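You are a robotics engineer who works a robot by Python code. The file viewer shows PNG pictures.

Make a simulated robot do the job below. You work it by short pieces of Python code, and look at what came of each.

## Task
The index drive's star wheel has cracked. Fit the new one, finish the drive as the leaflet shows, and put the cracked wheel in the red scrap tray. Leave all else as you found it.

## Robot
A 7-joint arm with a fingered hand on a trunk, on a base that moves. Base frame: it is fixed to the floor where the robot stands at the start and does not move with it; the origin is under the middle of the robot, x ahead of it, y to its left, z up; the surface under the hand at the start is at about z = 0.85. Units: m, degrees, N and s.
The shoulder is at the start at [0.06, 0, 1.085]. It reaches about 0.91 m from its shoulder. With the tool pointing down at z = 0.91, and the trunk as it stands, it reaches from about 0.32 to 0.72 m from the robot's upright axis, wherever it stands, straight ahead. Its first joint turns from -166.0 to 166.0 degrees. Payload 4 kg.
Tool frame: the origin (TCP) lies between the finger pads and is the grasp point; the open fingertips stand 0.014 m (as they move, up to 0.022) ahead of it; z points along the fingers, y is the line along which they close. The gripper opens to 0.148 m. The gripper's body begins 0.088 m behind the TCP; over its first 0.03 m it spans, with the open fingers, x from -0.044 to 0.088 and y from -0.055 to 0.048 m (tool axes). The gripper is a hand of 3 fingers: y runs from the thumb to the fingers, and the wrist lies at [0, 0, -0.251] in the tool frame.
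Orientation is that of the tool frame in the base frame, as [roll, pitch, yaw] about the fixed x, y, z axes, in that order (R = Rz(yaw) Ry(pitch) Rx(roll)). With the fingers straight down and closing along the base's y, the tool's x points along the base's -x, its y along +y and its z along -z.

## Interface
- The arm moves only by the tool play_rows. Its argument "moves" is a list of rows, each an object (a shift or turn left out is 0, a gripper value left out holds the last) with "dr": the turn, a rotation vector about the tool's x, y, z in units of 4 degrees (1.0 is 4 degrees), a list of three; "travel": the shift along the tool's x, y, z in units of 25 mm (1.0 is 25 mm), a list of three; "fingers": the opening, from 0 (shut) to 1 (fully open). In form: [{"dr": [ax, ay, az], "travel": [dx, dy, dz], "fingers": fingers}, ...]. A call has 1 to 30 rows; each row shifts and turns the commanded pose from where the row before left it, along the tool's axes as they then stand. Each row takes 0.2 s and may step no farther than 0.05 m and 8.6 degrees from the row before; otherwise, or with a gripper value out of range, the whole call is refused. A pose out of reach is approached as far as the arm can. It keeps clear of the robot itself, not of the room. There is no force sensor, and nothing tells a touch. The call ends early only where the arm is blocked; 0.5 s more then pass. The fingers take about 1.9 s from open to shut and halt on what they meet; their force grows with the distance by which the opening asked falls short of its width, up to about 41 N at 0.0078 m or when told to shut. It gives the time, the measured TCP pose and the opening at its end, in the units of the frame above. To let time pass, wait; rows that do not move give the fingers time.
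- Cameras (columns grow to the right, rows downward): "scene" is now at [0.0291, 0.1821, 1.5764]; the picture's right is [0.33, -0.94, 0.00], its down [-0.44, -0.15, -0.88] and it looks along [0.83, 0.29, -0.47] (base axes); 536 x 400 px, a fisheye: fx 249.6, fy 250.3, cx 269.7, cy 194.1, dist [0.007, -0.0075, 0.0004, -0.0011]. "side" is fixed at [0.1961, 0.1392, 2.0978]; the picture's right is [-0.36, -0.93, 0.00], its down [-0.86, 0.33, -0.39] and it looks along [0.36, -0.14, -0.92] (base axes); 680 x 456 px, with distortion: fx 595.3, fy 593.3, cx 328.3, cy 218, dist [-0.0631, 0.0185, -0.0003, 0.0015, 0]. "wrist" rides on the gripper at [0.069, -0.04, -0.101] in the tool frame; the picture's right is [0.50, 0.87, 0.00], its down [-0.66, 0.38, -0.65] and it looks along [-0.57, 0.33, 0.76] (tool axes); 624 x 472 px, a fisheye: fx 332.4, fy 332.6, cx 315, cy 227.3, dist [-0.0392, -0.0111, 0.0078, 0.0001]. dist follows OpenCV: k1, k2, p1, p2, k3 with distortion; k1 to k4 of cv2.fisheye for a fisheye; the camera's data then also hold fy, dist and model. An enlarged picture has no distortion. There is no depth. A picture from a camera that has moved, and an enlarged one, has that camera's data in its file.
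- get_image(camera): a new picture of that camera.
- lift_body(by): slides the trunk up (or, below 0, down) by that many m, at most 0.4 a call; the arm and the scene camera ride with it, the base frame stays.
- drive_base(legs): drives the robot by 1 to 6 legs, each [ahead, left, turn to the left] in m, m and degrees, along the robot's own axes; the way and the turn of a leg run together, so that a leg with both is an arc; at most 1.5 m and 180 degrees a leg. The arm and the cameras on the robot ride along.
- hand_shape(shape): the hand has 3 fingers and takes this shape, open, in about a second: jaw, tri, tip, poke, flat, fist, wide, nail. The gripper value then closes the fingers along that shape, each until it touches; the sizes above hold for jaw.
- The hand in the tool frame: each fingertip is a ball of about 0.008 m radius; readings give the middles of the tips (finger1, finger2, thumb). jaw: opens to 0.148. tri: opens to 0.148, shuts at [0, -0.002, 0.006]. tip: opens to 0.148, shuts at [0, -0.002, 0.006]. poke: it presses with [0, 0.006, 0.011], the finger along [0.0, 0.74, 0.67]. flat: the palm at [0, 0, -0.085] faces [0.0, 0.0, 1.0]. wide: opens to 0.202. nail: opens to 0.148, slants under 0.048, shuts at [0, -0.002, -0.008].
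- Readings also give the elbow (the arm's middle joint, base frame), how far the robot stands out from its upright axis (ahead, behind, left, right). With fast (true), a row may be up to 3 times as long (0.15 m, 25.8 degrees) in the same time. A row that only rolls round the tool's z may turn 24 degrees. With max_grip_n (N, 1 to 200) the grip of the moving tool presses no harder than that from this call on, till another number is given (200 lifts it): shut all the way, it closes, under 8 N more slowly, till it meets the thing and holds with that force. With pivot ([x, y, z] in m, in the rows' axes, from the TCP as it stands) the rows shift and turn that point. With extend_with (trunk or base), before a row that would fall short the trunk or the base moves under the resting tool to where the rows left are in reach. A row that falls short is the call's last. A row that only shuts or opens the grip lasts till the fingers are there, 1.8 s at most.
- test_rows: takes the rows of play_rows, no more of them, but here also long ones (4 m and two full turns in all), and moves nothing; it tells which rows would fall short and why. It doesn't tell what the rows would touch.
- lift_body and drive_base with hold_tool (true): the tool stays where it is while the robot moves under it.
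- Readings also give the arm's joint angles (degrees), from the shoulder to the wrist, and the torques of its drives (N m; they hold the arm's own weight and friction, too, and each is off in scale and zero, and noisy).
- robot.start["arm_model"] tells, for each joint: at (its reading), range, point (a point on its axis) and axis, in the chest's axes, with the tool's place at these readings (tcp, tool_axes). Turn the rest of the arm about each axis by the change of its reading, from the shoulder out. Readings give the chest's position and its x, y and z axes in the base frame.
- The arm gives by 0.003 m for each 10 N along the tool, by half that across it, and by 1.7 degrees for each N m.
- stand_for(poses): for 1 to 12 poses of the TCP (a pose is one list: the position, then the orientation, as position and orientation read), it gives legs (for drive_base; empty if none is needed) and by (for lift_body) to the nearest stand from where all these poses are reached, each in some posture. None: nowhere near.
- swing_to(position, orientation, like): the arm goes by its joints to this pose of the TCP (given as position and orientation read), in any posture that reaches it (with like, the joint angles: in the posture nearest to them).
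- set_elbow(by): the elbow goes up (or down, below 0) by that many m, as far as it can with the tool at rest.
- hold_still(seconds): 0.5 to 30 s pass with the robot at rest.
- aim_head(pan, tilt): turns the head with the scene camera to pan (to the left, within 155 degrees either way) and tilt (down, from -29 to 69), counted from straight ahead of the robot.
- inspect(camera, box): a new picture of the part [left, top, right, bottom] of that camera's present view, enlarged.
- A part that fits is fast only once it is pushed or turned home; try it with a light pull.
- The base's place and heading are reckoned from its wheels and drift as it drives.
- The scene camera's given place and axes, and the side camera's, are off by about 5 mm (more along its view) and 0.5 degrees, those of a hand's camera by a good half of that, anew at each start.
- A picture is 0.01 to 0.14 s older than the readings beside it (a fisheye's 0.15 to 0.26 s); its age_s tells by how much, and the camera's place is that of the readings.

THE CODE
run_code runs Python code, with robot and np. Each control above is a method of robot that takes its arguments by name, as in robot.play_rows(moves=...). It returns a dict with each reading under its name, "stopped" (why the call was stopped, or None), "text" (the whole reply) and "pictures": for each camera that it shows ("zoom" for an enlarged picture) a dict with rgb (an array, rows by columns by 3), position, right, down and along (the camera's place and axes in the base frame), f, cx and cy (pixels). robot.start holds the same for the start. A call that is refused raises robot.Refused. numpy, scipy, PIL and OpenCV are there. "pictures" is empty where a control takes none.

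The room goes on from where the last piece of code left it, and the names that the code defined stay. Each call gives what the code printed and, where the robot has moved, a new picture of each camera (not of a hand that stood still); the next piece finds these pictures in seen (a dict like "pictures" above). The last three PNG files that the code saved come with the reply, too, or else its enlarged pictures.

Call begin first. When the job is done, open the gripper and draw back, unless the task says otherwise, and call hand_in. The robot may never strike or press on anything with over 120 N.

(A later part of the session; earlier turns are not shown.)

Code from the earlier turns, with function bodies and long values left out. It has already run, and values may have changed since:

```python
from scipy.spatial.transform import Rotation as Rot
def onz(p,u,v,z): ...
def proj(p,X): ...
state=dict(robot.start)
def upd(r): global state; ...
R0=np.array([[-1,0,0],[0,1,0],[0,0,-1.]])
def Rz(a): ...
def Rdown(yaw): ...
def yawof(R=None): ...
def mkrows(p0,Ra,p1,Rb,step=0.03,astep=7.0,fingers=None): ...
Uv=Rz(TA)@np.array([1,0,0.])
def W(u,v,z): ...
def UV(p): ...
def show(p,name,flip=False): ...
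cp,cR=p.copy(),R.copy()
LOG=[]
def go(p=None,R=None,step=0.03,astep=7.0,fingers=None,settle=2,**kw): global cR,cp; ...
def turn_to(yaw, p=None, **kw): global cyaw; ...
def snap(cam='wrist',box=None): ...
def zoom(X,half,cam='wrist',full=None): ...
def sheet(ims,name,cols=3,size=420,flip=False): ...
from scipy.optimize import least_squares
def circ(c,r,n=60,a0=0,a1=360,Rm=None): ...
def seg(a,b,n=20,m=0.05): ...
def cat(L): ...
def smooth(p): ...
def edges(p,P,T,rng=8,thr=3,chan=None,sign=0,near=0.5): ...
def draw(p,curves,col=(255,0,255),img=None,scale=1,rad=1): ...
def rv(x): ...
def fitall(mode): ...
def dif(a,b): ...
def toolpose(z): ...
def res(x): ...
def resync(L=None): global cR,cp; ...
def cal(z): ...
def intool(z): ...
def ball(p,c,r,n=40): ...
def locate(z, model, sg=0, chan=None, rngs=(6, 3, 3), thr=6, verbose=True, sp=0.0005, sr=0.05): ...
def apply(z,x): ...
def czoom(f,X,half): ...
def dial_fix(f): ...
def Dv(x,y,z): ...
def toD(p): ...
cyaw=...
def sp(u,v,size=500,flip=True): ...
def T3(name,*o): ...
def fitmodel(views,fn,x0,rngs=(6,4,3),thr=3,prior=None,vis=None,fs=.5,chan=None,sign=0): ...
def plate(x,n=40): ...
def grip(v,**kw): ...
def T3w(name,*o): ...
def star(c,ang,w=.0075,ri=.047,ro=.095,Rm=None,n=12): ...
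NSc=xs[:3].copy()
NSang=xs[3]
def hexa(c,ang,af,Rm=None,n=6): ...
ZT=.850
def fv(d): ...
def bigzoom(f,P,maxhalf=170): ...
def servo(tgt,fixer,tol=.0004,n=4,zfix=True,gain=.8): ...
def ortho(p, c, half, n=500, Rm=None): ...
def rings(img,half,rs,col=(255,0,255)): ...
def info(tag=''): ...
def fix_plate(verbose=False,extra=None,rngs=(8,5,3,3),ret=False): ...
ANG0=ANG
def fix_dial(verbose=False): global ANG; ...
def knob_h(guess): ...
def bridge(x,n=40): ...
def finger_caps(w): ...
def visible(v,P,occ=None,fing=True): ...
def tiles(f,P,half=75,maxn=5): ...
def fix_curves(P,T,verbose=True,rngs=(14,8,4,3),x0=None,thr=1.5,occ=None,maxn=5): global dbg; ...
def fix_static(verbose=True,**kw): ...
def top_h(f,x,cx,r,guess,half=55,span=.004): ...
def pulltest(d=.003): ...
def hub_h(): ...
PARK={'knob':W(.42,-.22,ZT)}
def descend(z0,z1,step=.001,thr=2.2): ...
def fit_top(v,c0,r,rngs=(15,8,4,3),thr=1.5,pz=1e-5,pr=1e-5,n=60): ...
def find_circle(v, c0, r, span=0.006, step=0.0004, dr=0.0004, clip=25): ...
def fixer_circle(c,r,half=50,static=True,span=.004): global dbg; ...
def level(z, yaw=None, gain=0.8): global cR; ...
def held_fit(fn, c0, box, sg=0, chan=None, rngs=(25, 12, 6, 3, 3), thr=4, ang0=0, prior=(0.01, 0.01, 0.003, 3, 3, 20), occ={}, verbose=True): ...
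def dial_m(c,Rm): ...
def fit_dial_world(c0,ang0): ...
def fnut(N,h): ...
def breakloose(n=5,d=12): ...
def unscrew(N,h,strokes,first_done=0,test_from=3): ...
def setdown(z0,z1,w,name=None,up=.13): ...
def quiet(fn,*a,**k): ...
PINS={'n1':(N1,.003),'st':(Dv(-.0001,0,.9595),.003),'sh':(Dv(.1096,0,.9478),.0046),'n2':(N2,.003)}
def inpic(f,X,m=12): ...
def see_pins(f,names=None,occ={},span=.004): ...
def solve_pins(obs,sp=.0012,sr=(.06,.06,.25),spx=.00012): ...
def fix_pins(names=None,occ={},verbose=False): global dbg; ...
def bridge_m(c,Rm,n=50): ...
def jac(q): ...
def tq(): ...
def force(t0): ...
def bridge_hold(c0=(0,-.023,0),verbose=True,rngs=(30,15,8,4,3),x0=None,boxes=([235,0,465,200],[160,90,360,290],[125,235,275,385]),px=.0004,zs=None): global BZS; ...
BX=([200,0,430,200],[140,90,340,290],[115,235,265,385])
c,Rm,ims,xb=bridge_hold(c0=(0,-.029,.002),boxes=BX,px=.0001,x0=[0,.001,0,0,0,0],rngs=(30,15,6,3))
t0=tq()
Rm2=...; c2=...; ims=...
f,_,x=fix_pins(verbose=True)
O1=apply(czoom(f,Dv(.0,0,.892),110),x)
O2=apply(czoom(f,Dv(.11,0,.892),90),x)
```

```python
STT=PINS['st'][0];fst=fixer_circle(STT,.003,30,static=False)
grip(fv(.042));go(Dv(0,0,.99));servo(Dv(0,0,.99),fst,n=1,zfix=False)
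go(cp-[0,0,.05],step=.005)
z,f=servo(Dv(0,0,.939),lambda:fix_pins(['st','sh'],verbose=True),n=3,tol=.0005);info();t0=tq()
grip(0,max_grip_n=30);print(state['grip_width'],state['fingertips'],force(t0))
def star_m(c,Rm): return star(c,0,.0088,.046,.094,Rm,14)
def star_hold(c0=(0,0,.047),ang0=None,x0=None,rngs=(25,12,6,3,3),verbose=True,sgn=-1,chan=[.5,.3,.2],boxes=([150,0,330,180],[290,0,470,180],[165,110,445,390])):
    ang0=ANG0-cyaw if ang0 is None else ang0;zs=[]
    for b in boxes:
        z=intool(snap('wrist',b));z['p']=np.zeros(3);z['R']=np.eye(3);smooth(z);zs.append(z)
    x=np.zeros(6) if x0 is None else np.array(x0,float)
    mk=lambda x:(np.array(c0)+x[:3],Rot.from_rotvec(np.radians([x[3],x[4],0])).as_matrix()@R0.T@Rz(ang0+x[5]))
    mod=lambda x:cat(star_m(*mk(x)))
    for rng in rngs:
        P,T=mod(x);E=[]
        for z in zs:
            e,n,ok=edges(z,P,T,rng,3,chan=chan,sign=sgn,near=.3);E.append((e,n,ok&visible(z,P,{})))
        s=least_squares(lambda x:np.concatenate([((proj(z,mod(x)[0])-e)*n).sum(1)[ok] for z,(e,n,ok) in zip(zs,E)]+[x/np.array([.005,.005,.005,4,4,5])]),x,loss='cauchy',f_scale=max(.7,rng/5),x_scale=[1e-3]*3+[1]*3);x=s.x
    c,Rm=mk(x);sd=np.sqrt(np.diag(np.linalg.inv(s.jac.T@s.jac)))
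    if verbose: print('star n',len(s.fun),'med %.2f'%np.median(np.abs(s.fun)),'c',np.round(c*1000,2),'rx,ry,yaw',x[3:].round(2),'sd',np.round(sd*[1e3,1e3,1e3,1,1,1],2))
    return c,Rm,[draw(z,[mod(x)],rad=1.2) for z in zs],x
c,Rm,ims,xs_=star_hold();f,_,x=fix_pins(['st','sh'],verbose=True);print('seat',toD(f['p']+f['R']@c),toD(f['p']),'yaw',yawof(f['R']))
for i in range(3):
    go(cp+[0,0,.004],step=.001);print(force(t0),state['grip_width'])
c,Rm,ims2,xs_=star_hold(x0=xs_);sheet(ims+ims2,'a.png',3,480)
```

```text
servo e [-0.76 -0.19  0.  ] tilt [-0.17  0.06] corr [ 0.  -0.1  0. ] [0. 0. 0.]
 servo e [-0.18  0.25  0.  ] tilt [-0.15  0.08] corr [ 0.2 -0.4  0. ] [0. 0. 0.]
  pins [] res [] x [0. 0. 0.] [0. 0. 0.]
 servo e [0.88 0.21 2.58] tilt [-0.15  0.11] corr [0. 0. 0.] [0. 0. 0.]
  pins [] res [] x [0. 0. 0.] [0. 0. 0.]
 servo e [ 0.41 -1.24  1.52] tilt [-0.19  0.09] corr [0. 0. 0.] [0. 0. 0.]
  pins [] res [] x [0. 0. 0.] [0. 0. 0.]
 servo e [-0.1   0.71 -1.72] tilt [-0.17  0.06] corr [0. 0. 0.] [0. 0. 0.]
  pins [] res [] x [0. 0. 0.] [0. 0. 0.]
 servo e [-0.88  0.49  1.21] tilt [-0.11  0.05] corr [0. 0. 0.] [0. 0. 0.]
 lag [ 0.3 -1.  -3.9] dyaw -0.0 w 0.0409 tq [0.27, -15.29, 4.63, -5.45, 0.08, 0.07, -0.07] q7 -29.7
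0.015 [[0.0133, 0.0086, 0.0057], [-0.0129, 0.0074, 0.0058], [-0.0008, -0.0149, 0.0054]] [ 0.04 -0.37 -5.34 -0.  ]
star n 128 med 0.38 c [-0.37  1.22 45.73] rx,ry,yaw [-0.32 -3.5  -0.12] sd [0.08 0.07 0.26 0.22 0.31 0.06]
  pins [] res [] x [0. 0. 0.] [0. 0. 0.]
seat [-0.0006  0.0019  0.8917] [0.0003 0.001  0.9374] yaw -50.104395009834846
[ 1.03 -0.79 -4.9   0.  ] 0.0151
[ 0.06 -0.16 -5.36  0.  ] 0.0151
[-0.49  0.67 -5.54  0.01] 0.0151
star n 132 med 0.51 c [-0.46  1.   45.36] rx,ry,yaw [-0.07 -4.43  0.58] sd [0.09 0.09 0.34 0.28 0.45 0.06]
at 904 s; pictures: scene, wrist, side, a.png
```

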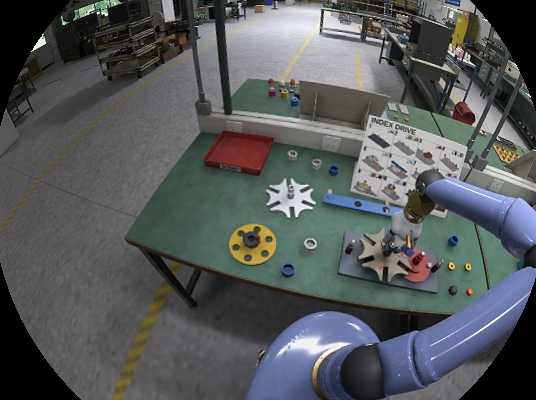

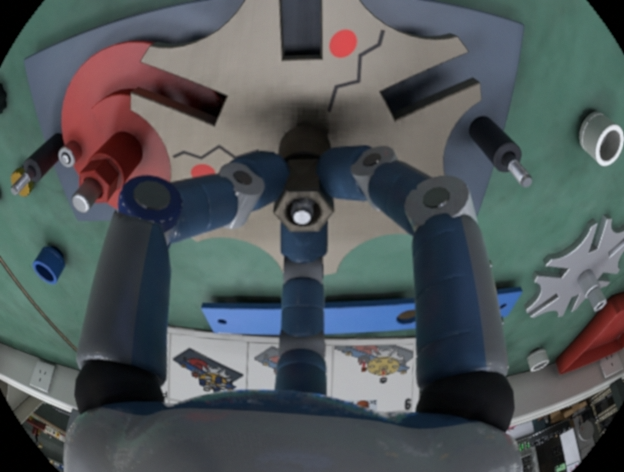

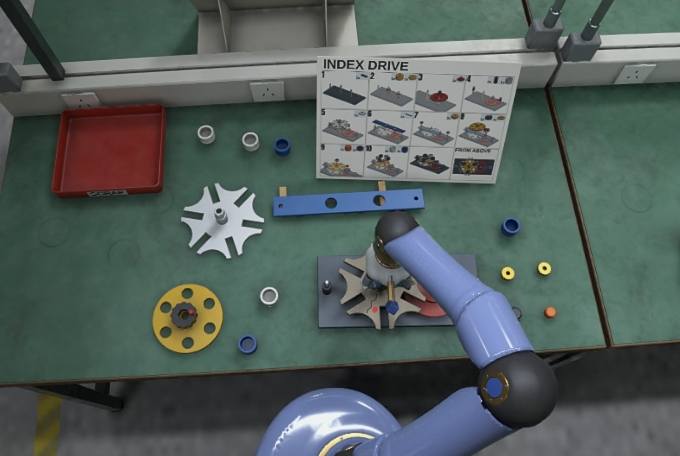

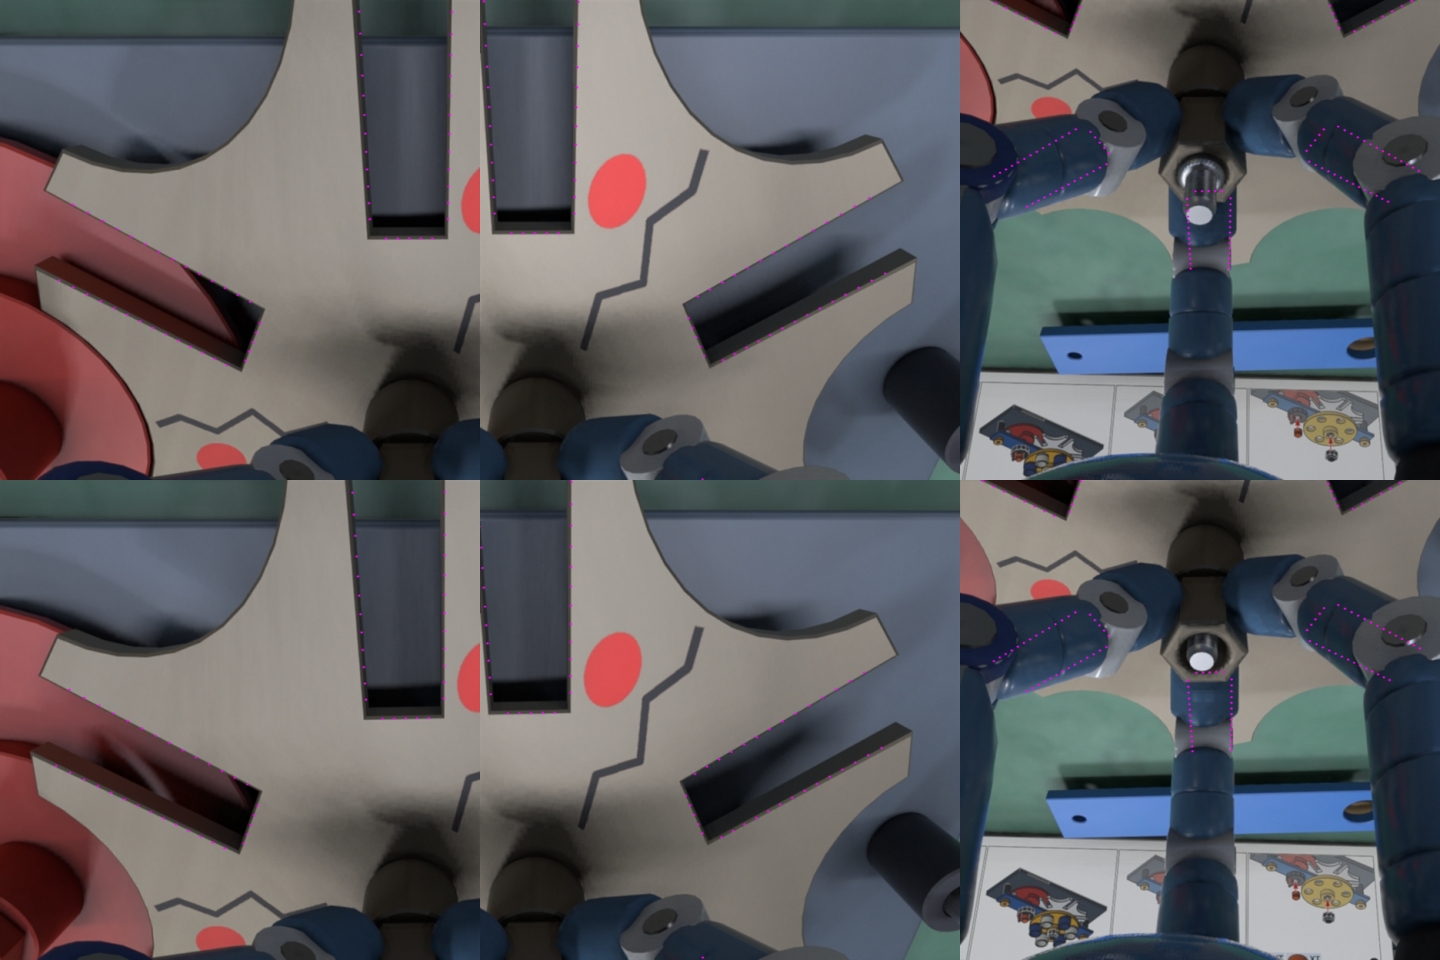

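```python
for i in range(5):
    go(cp+[0,0,.014],step=.002);F=force(t0);print(F,state['grip_width'])
    if F[2]<-14: break
go(cp+[0,0,.02],step=.004);print(force(t0))
OLDH=[snap('wrist',b) for b in ([150,0,330,180],[290,0,470,180],[220,90,390,260])]
c,Rm,ims2,xs_=star_hold(x0=xs_);OLDC=c
sheet(OLDH,'a.png',3,480);show(zoom(Dv(0,0,.93),50,'scene'),'b.png')
```

```text
[ 0.26 -0.63 -5.19  0.01] 0.0152
[-0.68  0.48 -6.31  0.  ] 0.0151
[-1.01 -0.13 -5.73  0.02] 0.0151
[-0.11  0.04 -5.51 -0.02] 0.0152
[-0.07 -0.21 -5.7   0.03] 0.0152
[-0.13 -0.23 -5.51  0.02]
star n 125 med 0.36 c [-0.53  1.15 45.71] rx,ry,yaw [-0.52 -4.51 -0.17] sd [0.07 0.07 0.27 0.23 0.39 0.06]
at 915 s; pictures: scene, wrist, side, a.png, b.png
```

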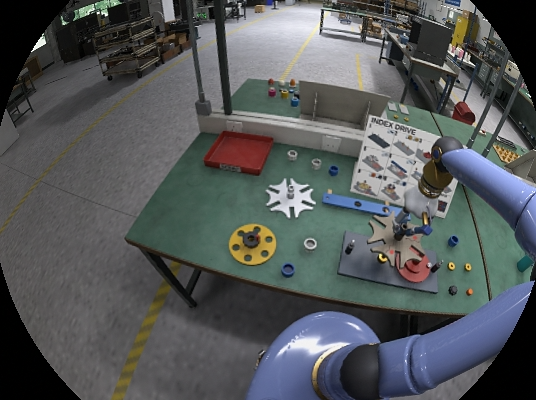

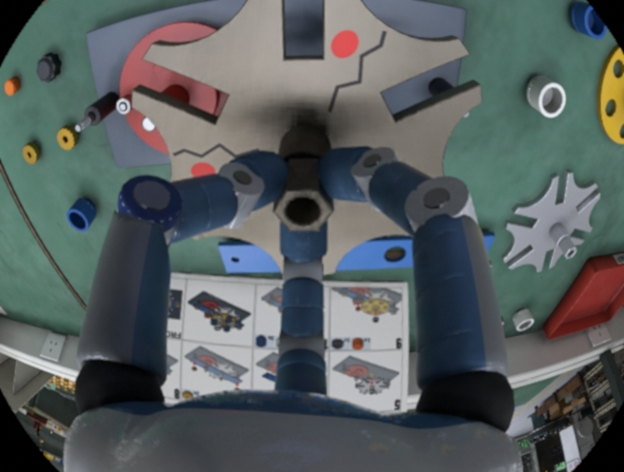

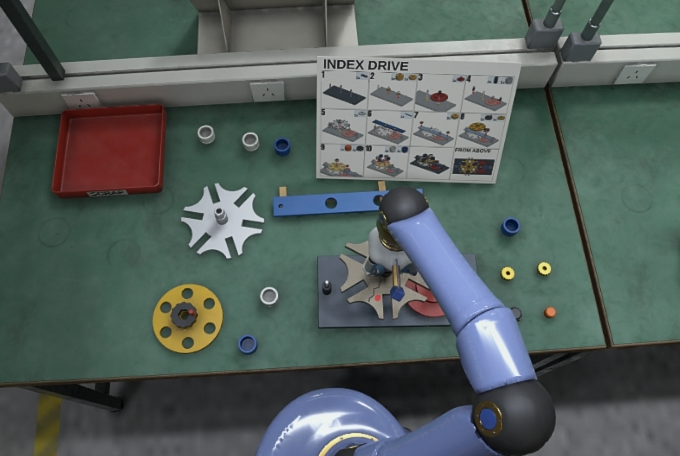

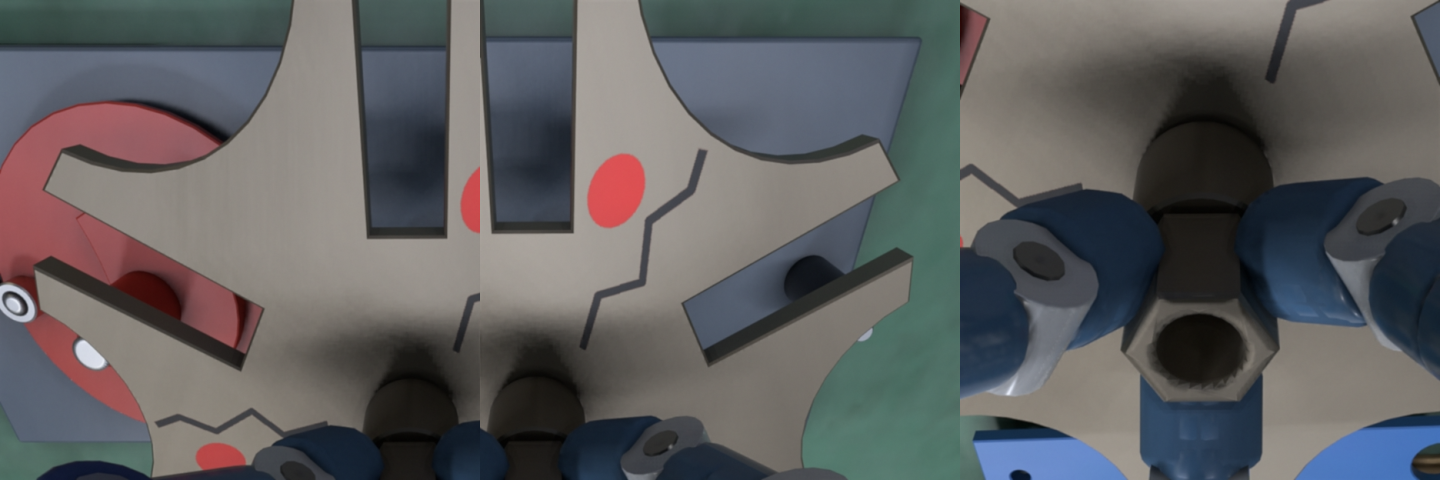

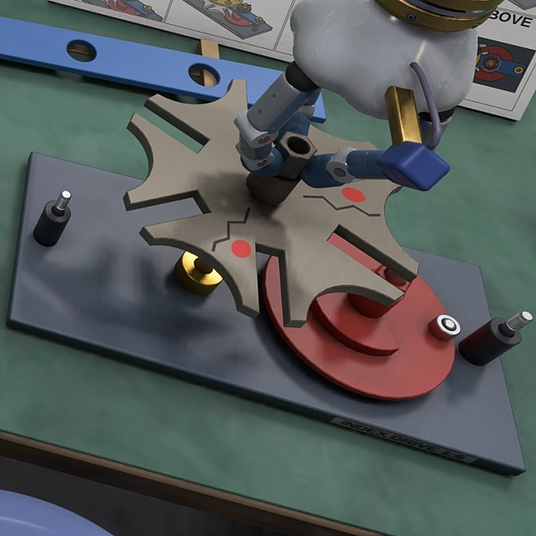

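```python
S00=robot.start['pictures']['scene'];print('bench corner',UV(onz(S00,183,264,.85)))
PARK['old']=W(.46,.675,ZT);p1=np.r_[PARK['old'][:2],cp[2]]
print(robot.test_rows(moves=mkrows(cp,cR,p1,Rdown(-20),1,170))['text'])
LOG.clear();turn_to(-20,p1,step=.02);go(np.r_[cp[:2],.95],step=.015);go(np.r_[cp[:2],.925],step=.01);resync()
ok=descend(.849+.008+OLDC[2]+.006,.849+.008+OLDC[2]-.005,thr=3);print(ok)
```

```text
bench corner [0.3437 0.9175 0.85  ]
every row is in reach
fingertips at the last pose, as now bent (base frame): [[0.631, 0.518, 1.035], [0.654, 0.508, 1.035], [0.636, 0.493, 1.036]]
resync 3 [-0.5963 -1.9838 -2.8017] [-0.0366  0.1909 -0.1999]
  z 0.9077 read 0.9071 dq2 0.35 dq4 -0.13
  z 0.9067 read 0.9055 dq2 0.15 dq4 0.01
  z 0.9057 read 0.9055 dq2 0.19 dq4 -0.03
  z 0.9047 read 0.9037 dq2 0.36 dq4 0.09
  z 0.9037 read 0.9041 dq2 2.90 dq4 0.53
True
at 935 s; pictures: scene, wrist, side
```

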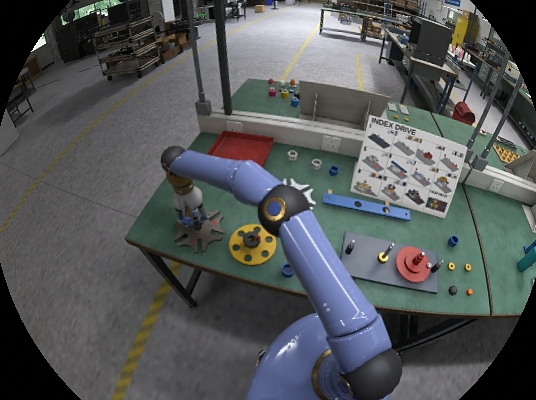

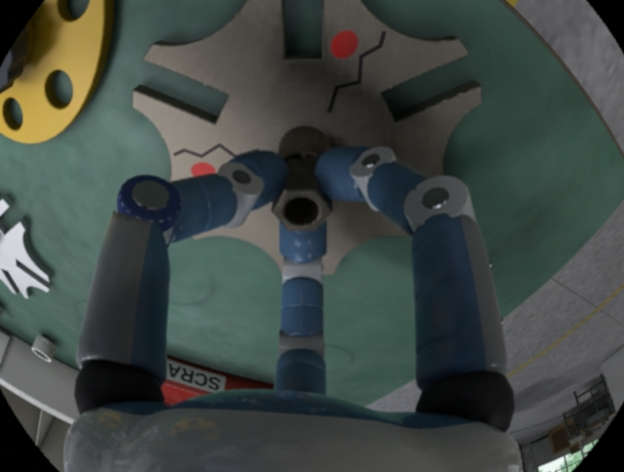

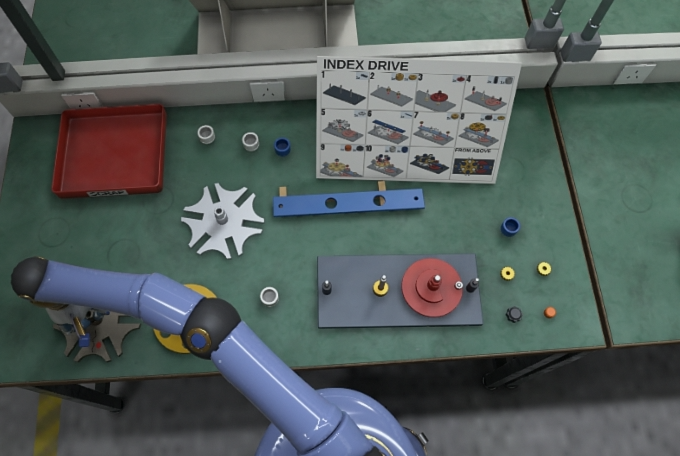

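```python
go(cp-[0,0,.0005]);OLDPOSE=(cal(snap())['p'],cyaw);grip(fv(.045));go(cp+[0,0,.03],step=.006);go(cp+[0,0,.07]);grip(1)
def star2(c,Rm,w,ri,ro,ra,dc=.1096,n=12):
    L=[]
    for i in range(6):
        M=Rm@Rz(60*i);q=lambda x,y:np.array(c)+M@np.array([x,y,0]);xo=np.sqrt(ro**2-w**2)
        L+=[seg(q(ri,-w),q(ri,w),5,.2),seg(q(ri,w),q(xo,w),n,.06),seg(q(xo,-w),q(ri,-w),n,.06)]
        M2=Rm@Rz(60*i+30);P,T=circ(np.array(c)+M2@[dc,0,0],ra,16,180-52,180+52,Rm=M2);L.append((P,T))
        for s_ in (1,-1):
            P,T=circ(c,ro,3,*sorted((s_*6.8,s_*9.5)),Rm=M);L.append((P,-T))
    return L
LOG.clear();NW=[]
for yaw,p in [(-30.5,W(.62,.39,1.02)),(-30.5,np.r_[NSc[:2],.99])]:
    turn_to(yaw,p);f=cal(snap());NW.append(czoom(f,np.r_[NSc[:2],.857],115 if len(NW)==0 else 130))
for v in NW: v['w']=.148
SM=[]
for v,c0,a0 in [(NW[0],np.r_[NSc[:2],.857],NSang),(NW[1],np.r_[NSc[:2],.857],NSang),(O1,Dv(-.001,.001,.892),ANG0)]:
    v['w']=.148
    x=fitmodel([v],lambda x:star2(np.r_[x[0],x[1],c0[2]],Rz(x[2]),*x[3:7]),[c0[0],c0[1],a0,.0088,.046,.0955,.036],(10,6,3,3),prior=[.01,.01,3,.002,.003,.003,.003],chan=[.7,0,.3] if v is not O1 else [.3,.5,.2],sign=-1,vis=lambda v,P:visible(v,P,{}))
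    SM.append((x,draw(v,star2(np.r_[x[0],x[1],c0[2]],Rz(x[2]),*x[3:7]),rad=1.2)))
sheet([s[1] for s in SM],'a.png',3,600)
```

```text
fit n 185 med 0.25 inl 0.98 [ 0.7675  0.1824 -0.5077  0.0088  0.0461  0.0955  0.0334]
fit n 180 med 0.25 inl 0.95 [ 0.7663  0.1831 -0.261   0.0089  0.0459  0.0955  0.0338]
fit n 208 med 0.23 inl 0.97 [  0.486   -0.0857 -19.9341   0.009    0.046    0.0964   0.0346]
at 947 s; pictures: scene, wrist, side, a.png
```

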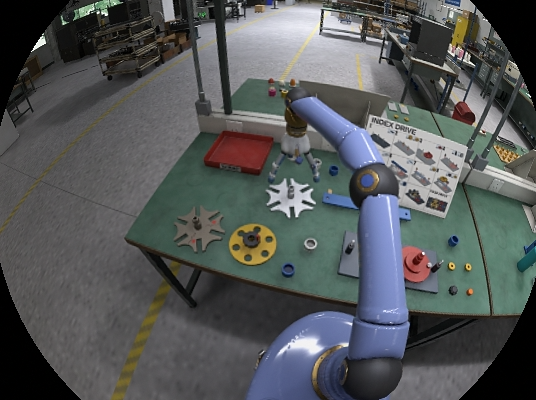

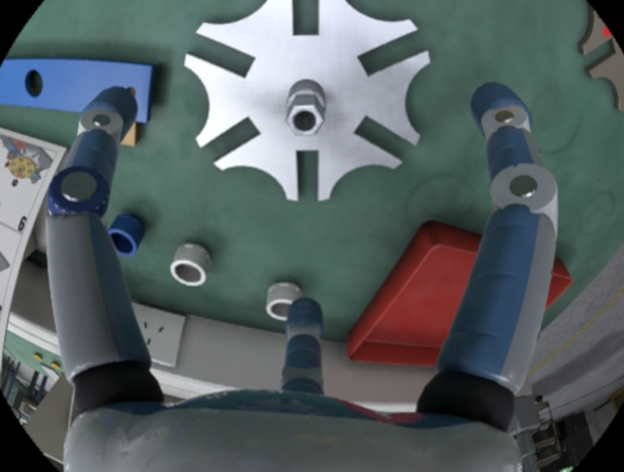

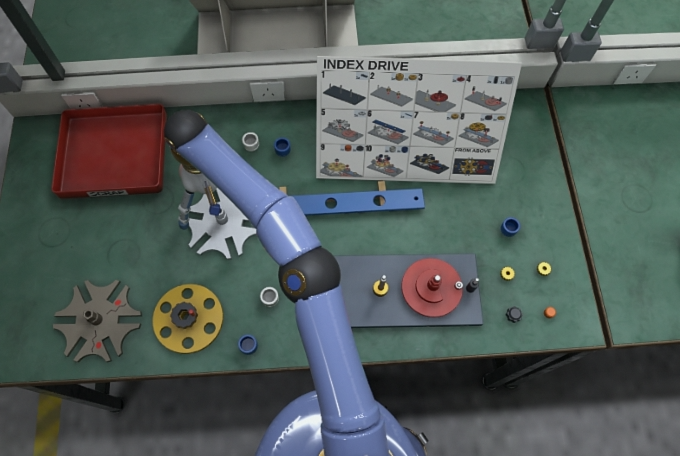

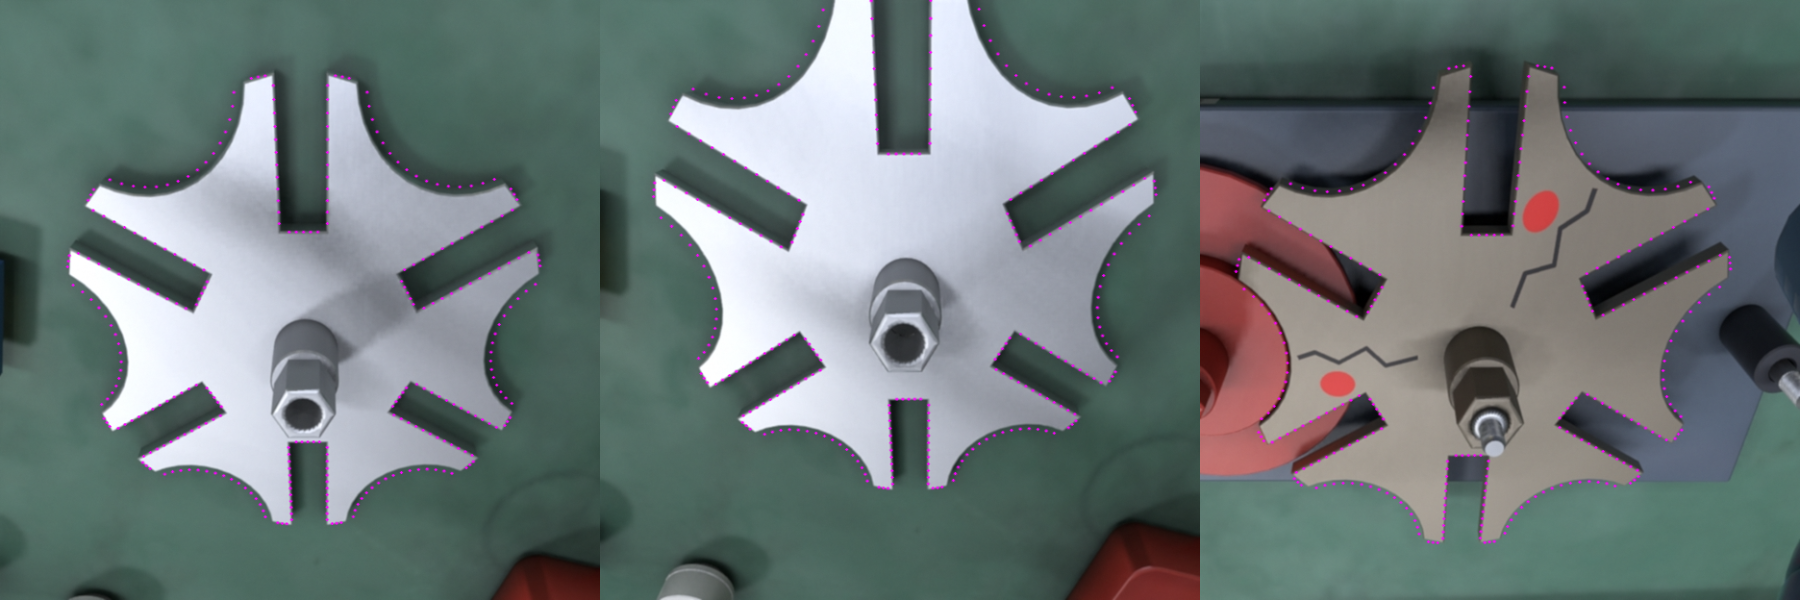

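```python
def star2(c,Rm,w,ri,ro,ra,dc=.1096,n=12):
    L=[]
    for i in range(6):
        M=Rm@Rz(60*i);q=lambda x,y:np.array(c)+M@np.array([x,y,0]);xo=np.sqrt(ro**2-w**2)
        L+=[seg(q(ri,-w),q(ri,w),5,.2),seg(q(ri,w),q(xo,w),n,.06),seg(q(xo,-w),q(ri,-w),n,.06)]
        M2=Rm@Rz(60*i+30);P,T=circ(np.array(c)+M2@[dc,0,0],ra,16,180-52,180+52,Rm=M2);L.append((P,-T))
        for s_ in (1,-1): L.append(circ(c,ro,3,*sorted((s_*6.8,s_*9.3)),Rm=M))
    return L
SM=[]
for v,c0,a0 in [(NW[0],np.r_[NSc[:2],.857],NSang),(NW[1],np.r_[NSc[:2],.857],NSang),(O1,Dv(-.001,.001,.892),ANG0)]:
    x=fitmodel([v],lambda x:star2(np.r_[x[0],x[1],c0[2]],Rz(x[2]),*x[3:8]),[c0[0],c0[1],a0,.0088,.046,.0955,.036,.1096],(10,6,3,3),prior=[.01,.01,3,.002,.003,.003,.003,.003],chan=[.7,0,.3] if v is not O1 else [.3,.5,.2],sign=-1,vis=lambda v,P:visible(v,P,{}))
    SM.append((x,draw(v,star2(np.r_[x[0],x[1],c0[2]],Rz(x[2]),*x[3:8]),rad=1.2)))
SPAR=(SM[0][0][3:8]+SM[1][0][3:8])/2;NSc=np.r_[SM[1][0][:2],.857];NSang=SM[1][0][2]
def star_m(c,Rm): return star2(c,Rm,*SPAR)
sheet([s[1] for s in SM],'a.png',3,600)
```

```text
fit n 314 med 0.23 inl 0.94 [ 0.7676  0.1824 -0.5238  0.0088  0.046   0.0951  0.0371  0.1105]
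fit n 298 med 0.25 inl 0.96 [ 0.7664  0.1831 -0.289   0.0089  0.0459  0.0951  0.0371  0.1105]
fit n 314 med 0.24 inl 0.96 [  0.486   -0.0857 -19.9111   0.009    0.0461   0.0953   0.0375   0.1111]
at 947 s; pictures: a.png
```

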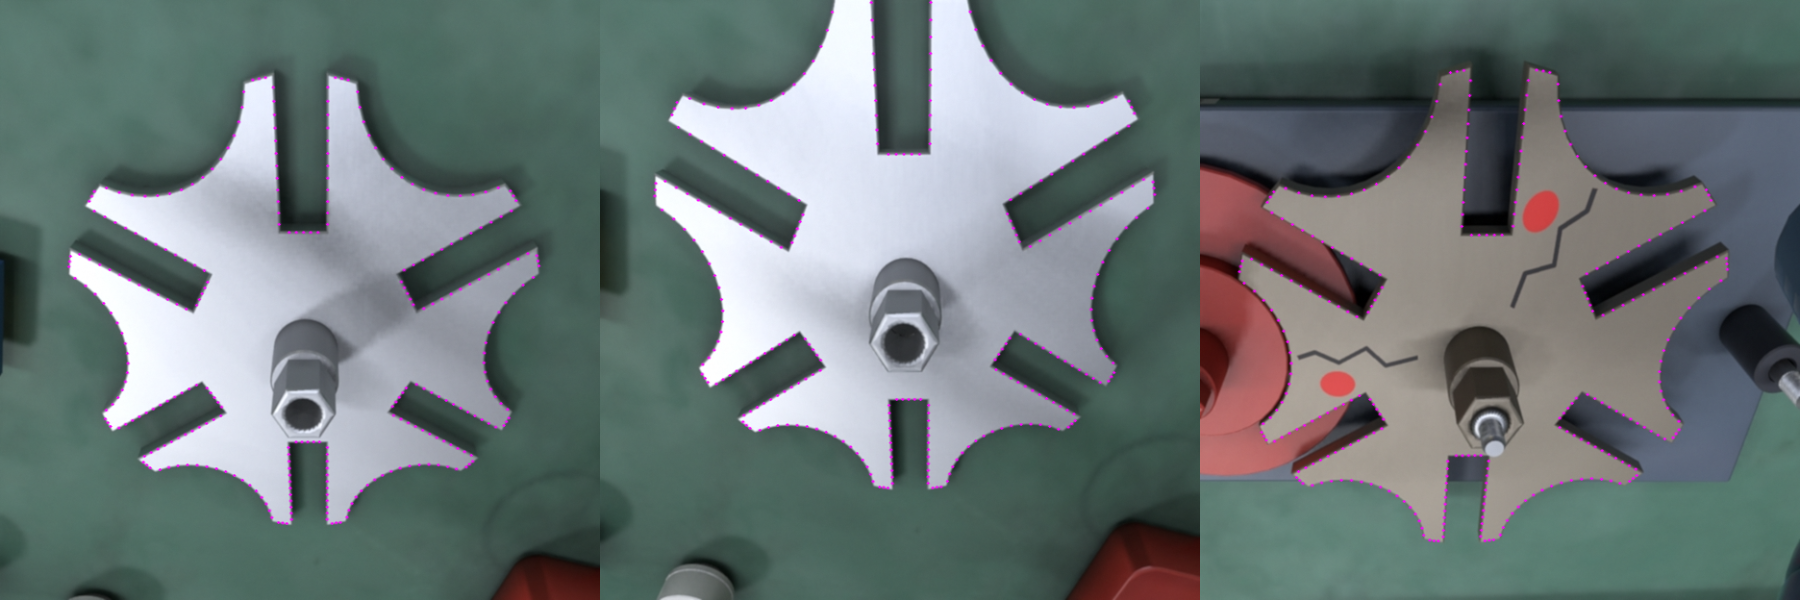

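```python
grip(fv(.042));turn_to(NSang-30,np.r_[NSc[:2],.94],step=.01)
SB=([130,0,320,190],[290,0,480,190],[165,110,445,390])
def star_rel(zt,ang0=30,**kw):
    # where the wheel lies, seen from the open hand
    p,R=toolpose(snap());c,Rm,ims,x=star_hold(c0=(0,0,p[2]-zt),ang0=ang0,chan=[.7,0,.3],boxes=SB,**kw);return p,R,c,Rm,ims,x
for zt in (.94,.9035,.9035):
    if cp[2]>zt+.01: go(np.r_[cp[:2],zt],step=.005)
    p,R,c,Rm,ims,x=star_rel(.857);e=R@c;print('e',e*1000)
    turn_to(cyaw+x[5]*.7,cp+np.r_[e[:2]*.8,0])
p,R,c,Rm,ims,x=star_rel(.857);t0=tq()
grip(0,max_grip_n=30);print(state['grip_width'],state['fingertips'],force(t0))
p,R,c,Rm,ims,x=star_rel(.857)
go(cp+[0,0,.01],step=.002);print(force(t0));go(cp+[0,0,.03],step=.005)
NC,NR,ims2,xn=star_hold(c0=(0,0,c[2]),ang0=30,chan=[.7,0,.3],boxes=SB);sheet(ims+ims2,'a.png',3,480)
```

```text
star n 9 med 0.06 c [-0.3   0.58 82.79] rx,ry,yaw [-0.06  1.55  0.96] sd [3.57 3.33 4.83 3.39 2.99 3.52]
e [  0.417    0.4819 -82.7938]
star n 18 med 0.21 c [-0.76 -0.92 50.81] rx,ry,yaw [ 2.03 -0.35 -0.9 ] sd [4.08 3.42 6.25 3.4  2.46 2.86]
e [  0.1131  -1.1096 -50.8081]
star n 19 med 0.26 c [ 5.47  0.04 45.74] rx,ry,yaw [-0.04 -1.05 -0.91] sd [2.8  1.18 4.69 2.21 1.41 0.96]
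e [ -4.8518   2.8999 -45.7171]
star n 20 med 0.22 c [-3.09 -0.49 45.6 ] rx,ry,yaw [ 4.42  3.74 -3.33] sd [1.36 2.25 2.98 1.55 1.8  1.6 ]
0.0 [[0.0052, 0.0029, 0.0052], [-0.005, 0.0031, 0.0062], [-0.0003, -0.0054, 0.007]] [-0.24  0.33 -1.2   0.01]
star n 15 med 0.18 c [ 15.2  -15.49  27.85] rx,ry,yaw [ 0.48  0.14 10.7 ] sd [0.98 2.31 4.89 2.07 3.38 1.46]
[-0.22  0.23 -1.01  0.01]
star n 20 med 0.30 c [ 6.43 -1.64 27.11] rx,ry,yaw [ 9.35 -4.52  1.36] sd [3.11 0.46 4.69 2.06 1.83 0.9 ]
at 961 s; pictures: scene, wrist, side, a.png
```

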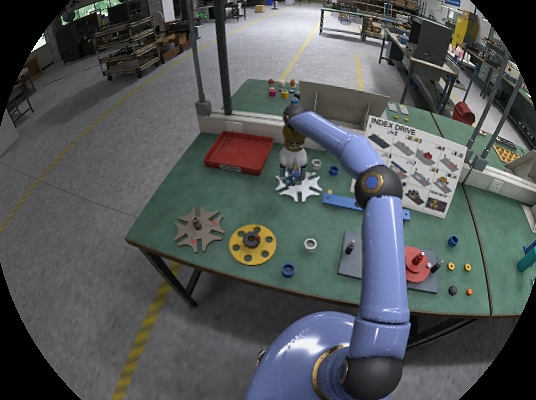

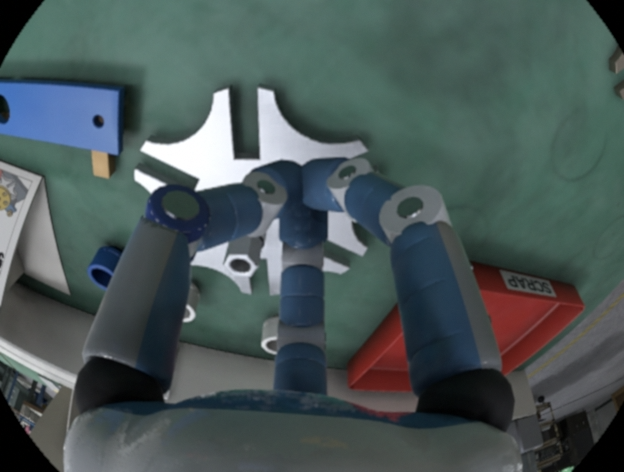

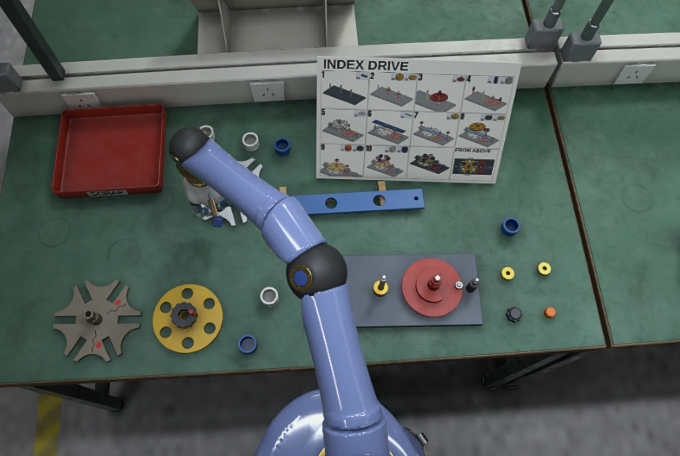

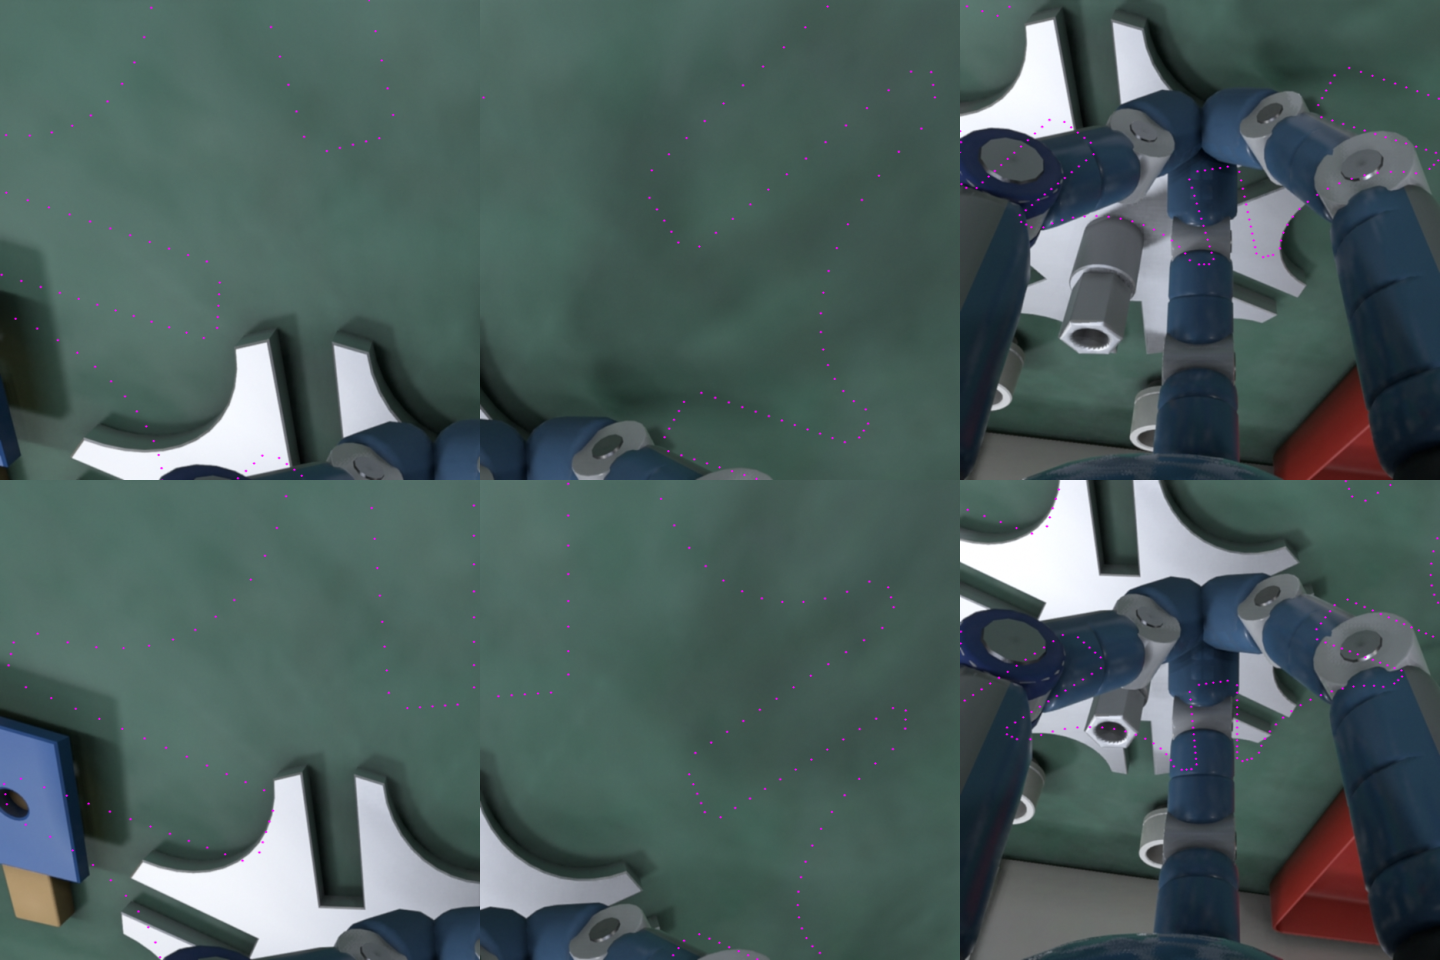

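```python
print(state['text'])
go(cp+[0,0,.05],step=.01);grip(1);go(W(.60,.40,1.03))
f=cal(snap());show(f,'a.png');show(snap('side',[130,90,340,270]),'b.png')
```

```text
time: 960.5
position: [0.7636, 0.1869, 0.9442]
orientation: [179.9, -0.2, 149.3]
grip_width: 0.0
shape: tri
fingertips: [[0.0052, 0.0029, 0.0052], [-0.005, 0.0031, 0.0062], [-0.0003, -0.005, 0.0052]]
joint angles: [-4.0, 64.3, 55.6, 52.1, -48.4, 82.3, -31.8]
joint torques: [0.22, -28.53, 4.45, -5.72, 0.09, 0.07, -0.08]
elbow: [0.464, 0.0608, 1.2164]
joints allow a turn about the tool's z of: [220.0, -140.0]
trunk travel left (down, up): [-0.52, 0.07]
robot x, y, heading: [0.0945, 0.1199, -17.7]
stands out: [0.67, 0.35, 0.34, 0.314]
chest position: [0.0975, 0.1227, 1.0879]
chest axes: [[0.9534, -0.3017, -0.0001], [0.3017, 0.9534, -0.0001], [0.0002, 0.0001, 1.0]]
head pan, tilt: [15.1, 48.1]
at 965 s; pictures: scene, wrist, side, a.png, b.png
```

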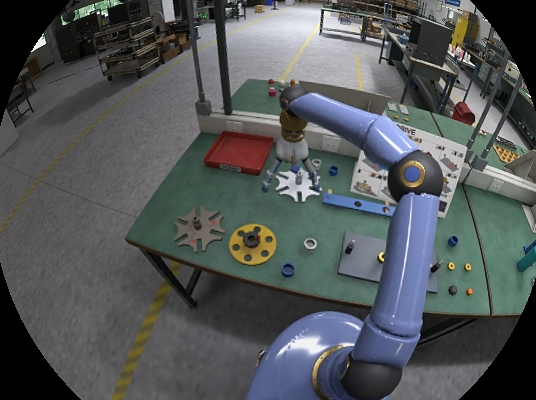

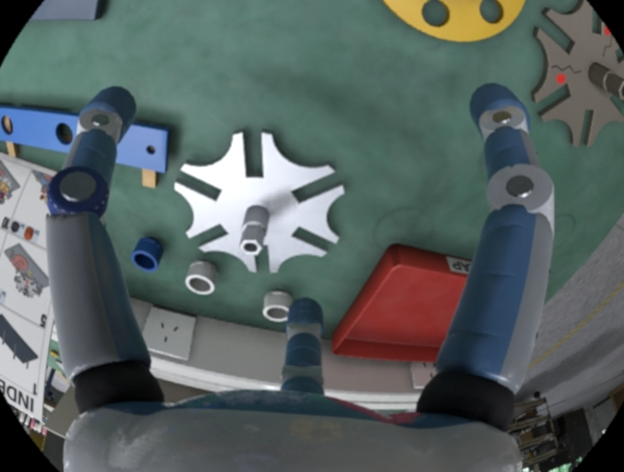

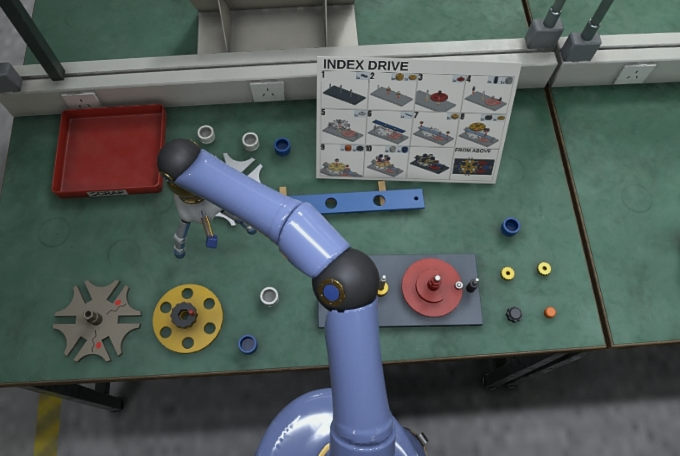

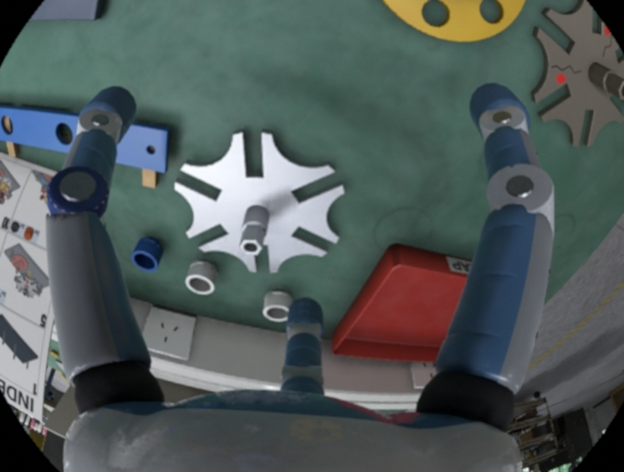

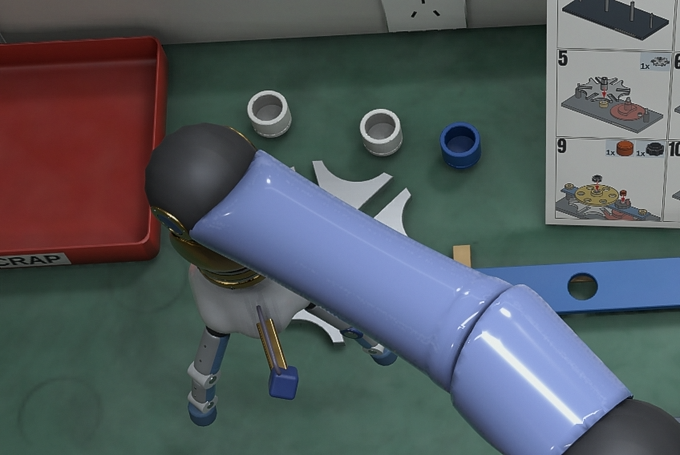

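```python
def find_star(f,c0,a0,half=100,chan=[.7,0,.3],zt=.857):
    v=czoom(f,np.r_[c0[:2],zt],half);v['w']=state['grip_width']
    x=fitmodel([v],lambda x:star_m(np.r_[x[0],x[1],zt],Rz(x[2])),[c0[0],c0[1],a0],(25,12,6,3),prior=[.02,.02,10],chan=chan,sign=-1,vis=lambda v,P:visible(v,P,{}),fs=2)
    P,T=cat(star_m(np.r_[x[0],x[1],zt],Rz(x[2])));e,n,ok=edges(v,P,T,3,3,chan=chan,sign=-1);vis=visible(v,P,{})&(np.abs(proj(v,P)-312).max(1)<308)
    q=(ok&vis).sum()/max(1,vis.sum());print(' share of outline found %.2f'%q,UV(np.r_[x[:2],zt]),x[2])
    return np.r_[x[:2],zt],x[2],draw(v,star_m(np.r_[x[0],x[1],zt],Rz(x[2])),rad=1.2),q
c0=onz(f,253,246,.909);a_=onz(f,253,178,.857);a0=np.degrees(np.arctan2(*(c0-a_)[[1,0]]));print(UV(c0),a0)
NS2,NA2,im,q=find_star(f,c0,a0);show(im,'a.png');print(np.linalg.norm(NS2[:2]-np.array(state['chest position'][:2])),np.linalg.norm(NS2-NSc))
def Rtilt(yaw,tilt,p):
    # lean the fingers outward, away from the robot, by tilt degrees
    d=np.r_[p[:2]-np.array(state['chest position'][:2]),0];d/=np.linalg.norm(d);return rv(np.radians(tilt)*np.cross([0,0,-1.],d))@Rdown(yaw)
for t in (0,5,8,12):
    for zz in (.9035,.95):
        p=np.r_[NS2[:2],zz];print(t,zz,robot.test_rows(moves=mkrows(cp,cR,p,Rtilt(NA2-30,t,p),1,170))['text'][:150].split('\n')[0])
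```

```text
[0.7477 0.3899 0.909 ] 2.7884066821352262
fit n 274 med 0.97 inl 0.51 [ 0.8332  0.1458 -3.2246]
 share of outline found 0.89 [0.7515 0.3883 0.857 ] -3.2246465386272165
0.7343718053123666 0.07653433953598106
0 0.9035 would fall short: row 1 (row 1: the arm is stretched; short by 0.032 m and 0.0 degrees; no clear posture reaches the last pose from here; it does with
0 0.95 would fall short: row 1 (row 1: the arm is stretched; short by 0.036 m and 1.0 degrees; no clear posture reaches the last pose from here; it does with
5 0.9035 every row is in reach
5 0.95 would fall short: row 1 (row 1: the arm is stretched; short by 0.008 m and 0.0 degrees; the last pose is in reach with the trunk moved by 0.05 m; with
8 0.9035 every row is in reach
8 0.95 every row is in reach
12 0.9035 every row is in reach
12 0.95 every row is in reach
at 965 s; pictures: scene, wrist, side, a.png
```

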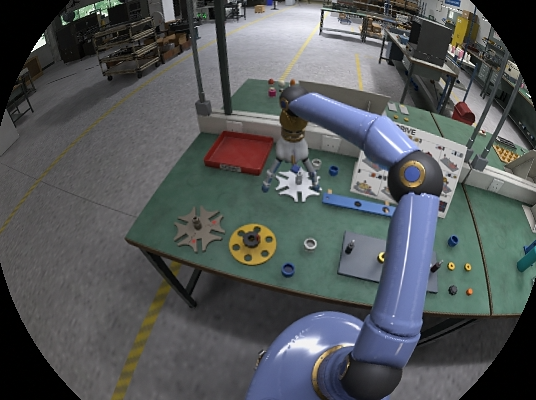

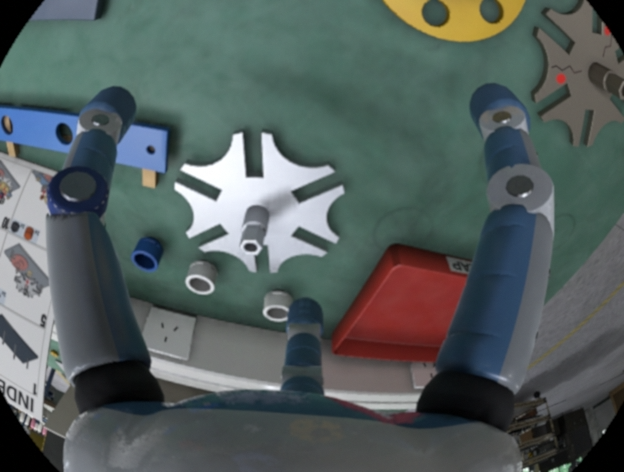

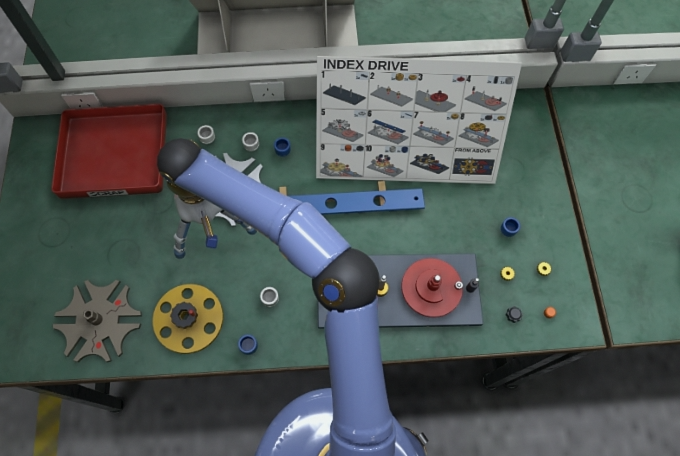

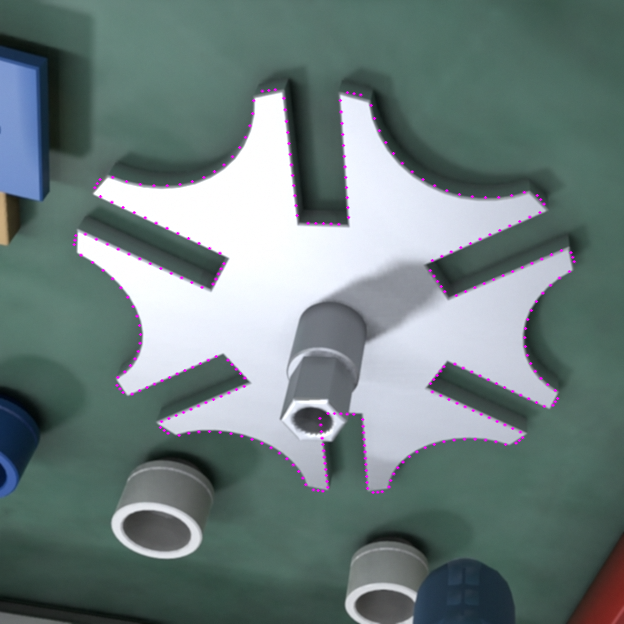

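```python
def fit_star6(c0,a0,half=115,chan=[.7,0,.3]):
    f=cal(snap());v=czoom(f,c0,half);v['w']=state['grip_width']
    mk=lambda x:star_m(np.array(x[:3]),rv(np.radians([x[4],x[5],0]))@Rz(x[3]))
    x=fitmodel([v],mk,list(c0)+[a0,0,0],(20,10,5,3),prior=[.02,.02,.01,10,3,3],chan=chan,sign=-1,vis=lambda v,P:visible(v,P,{}),fs=1.5)
    return x,draw(v,mk(x),rad=1.2),v
x1,im1,v=fit_star6(NS2,NA2);print(UV(x1[:3]))
p=np.r_[NS2[:2],.975]-.03*Uv;go(p,Rtilt(NA2-30,10,p));cyaw=NA2-30
x2,im2,v=fit_star6(x1[:3],x1[3],140);print(UV(x2[:3]))
sheet([im1,im2],'a.png',2,624)
```

```text
fit n 306 med 0.26 inl 1.00 [ 0.8349  0.1454  0.8548 -3.2279  0.0972  0.4113]
[0.7533 0.3884 0.8548]
fit n 307 med 0.27 inl 0.95 [ 0.838   0.1447  0.8551 -3.1788 -0.1633 -0.0809]
[0.7563 0.3887 0.8551]
at 966 s; pictures: scene, wrist, side, a.png
```

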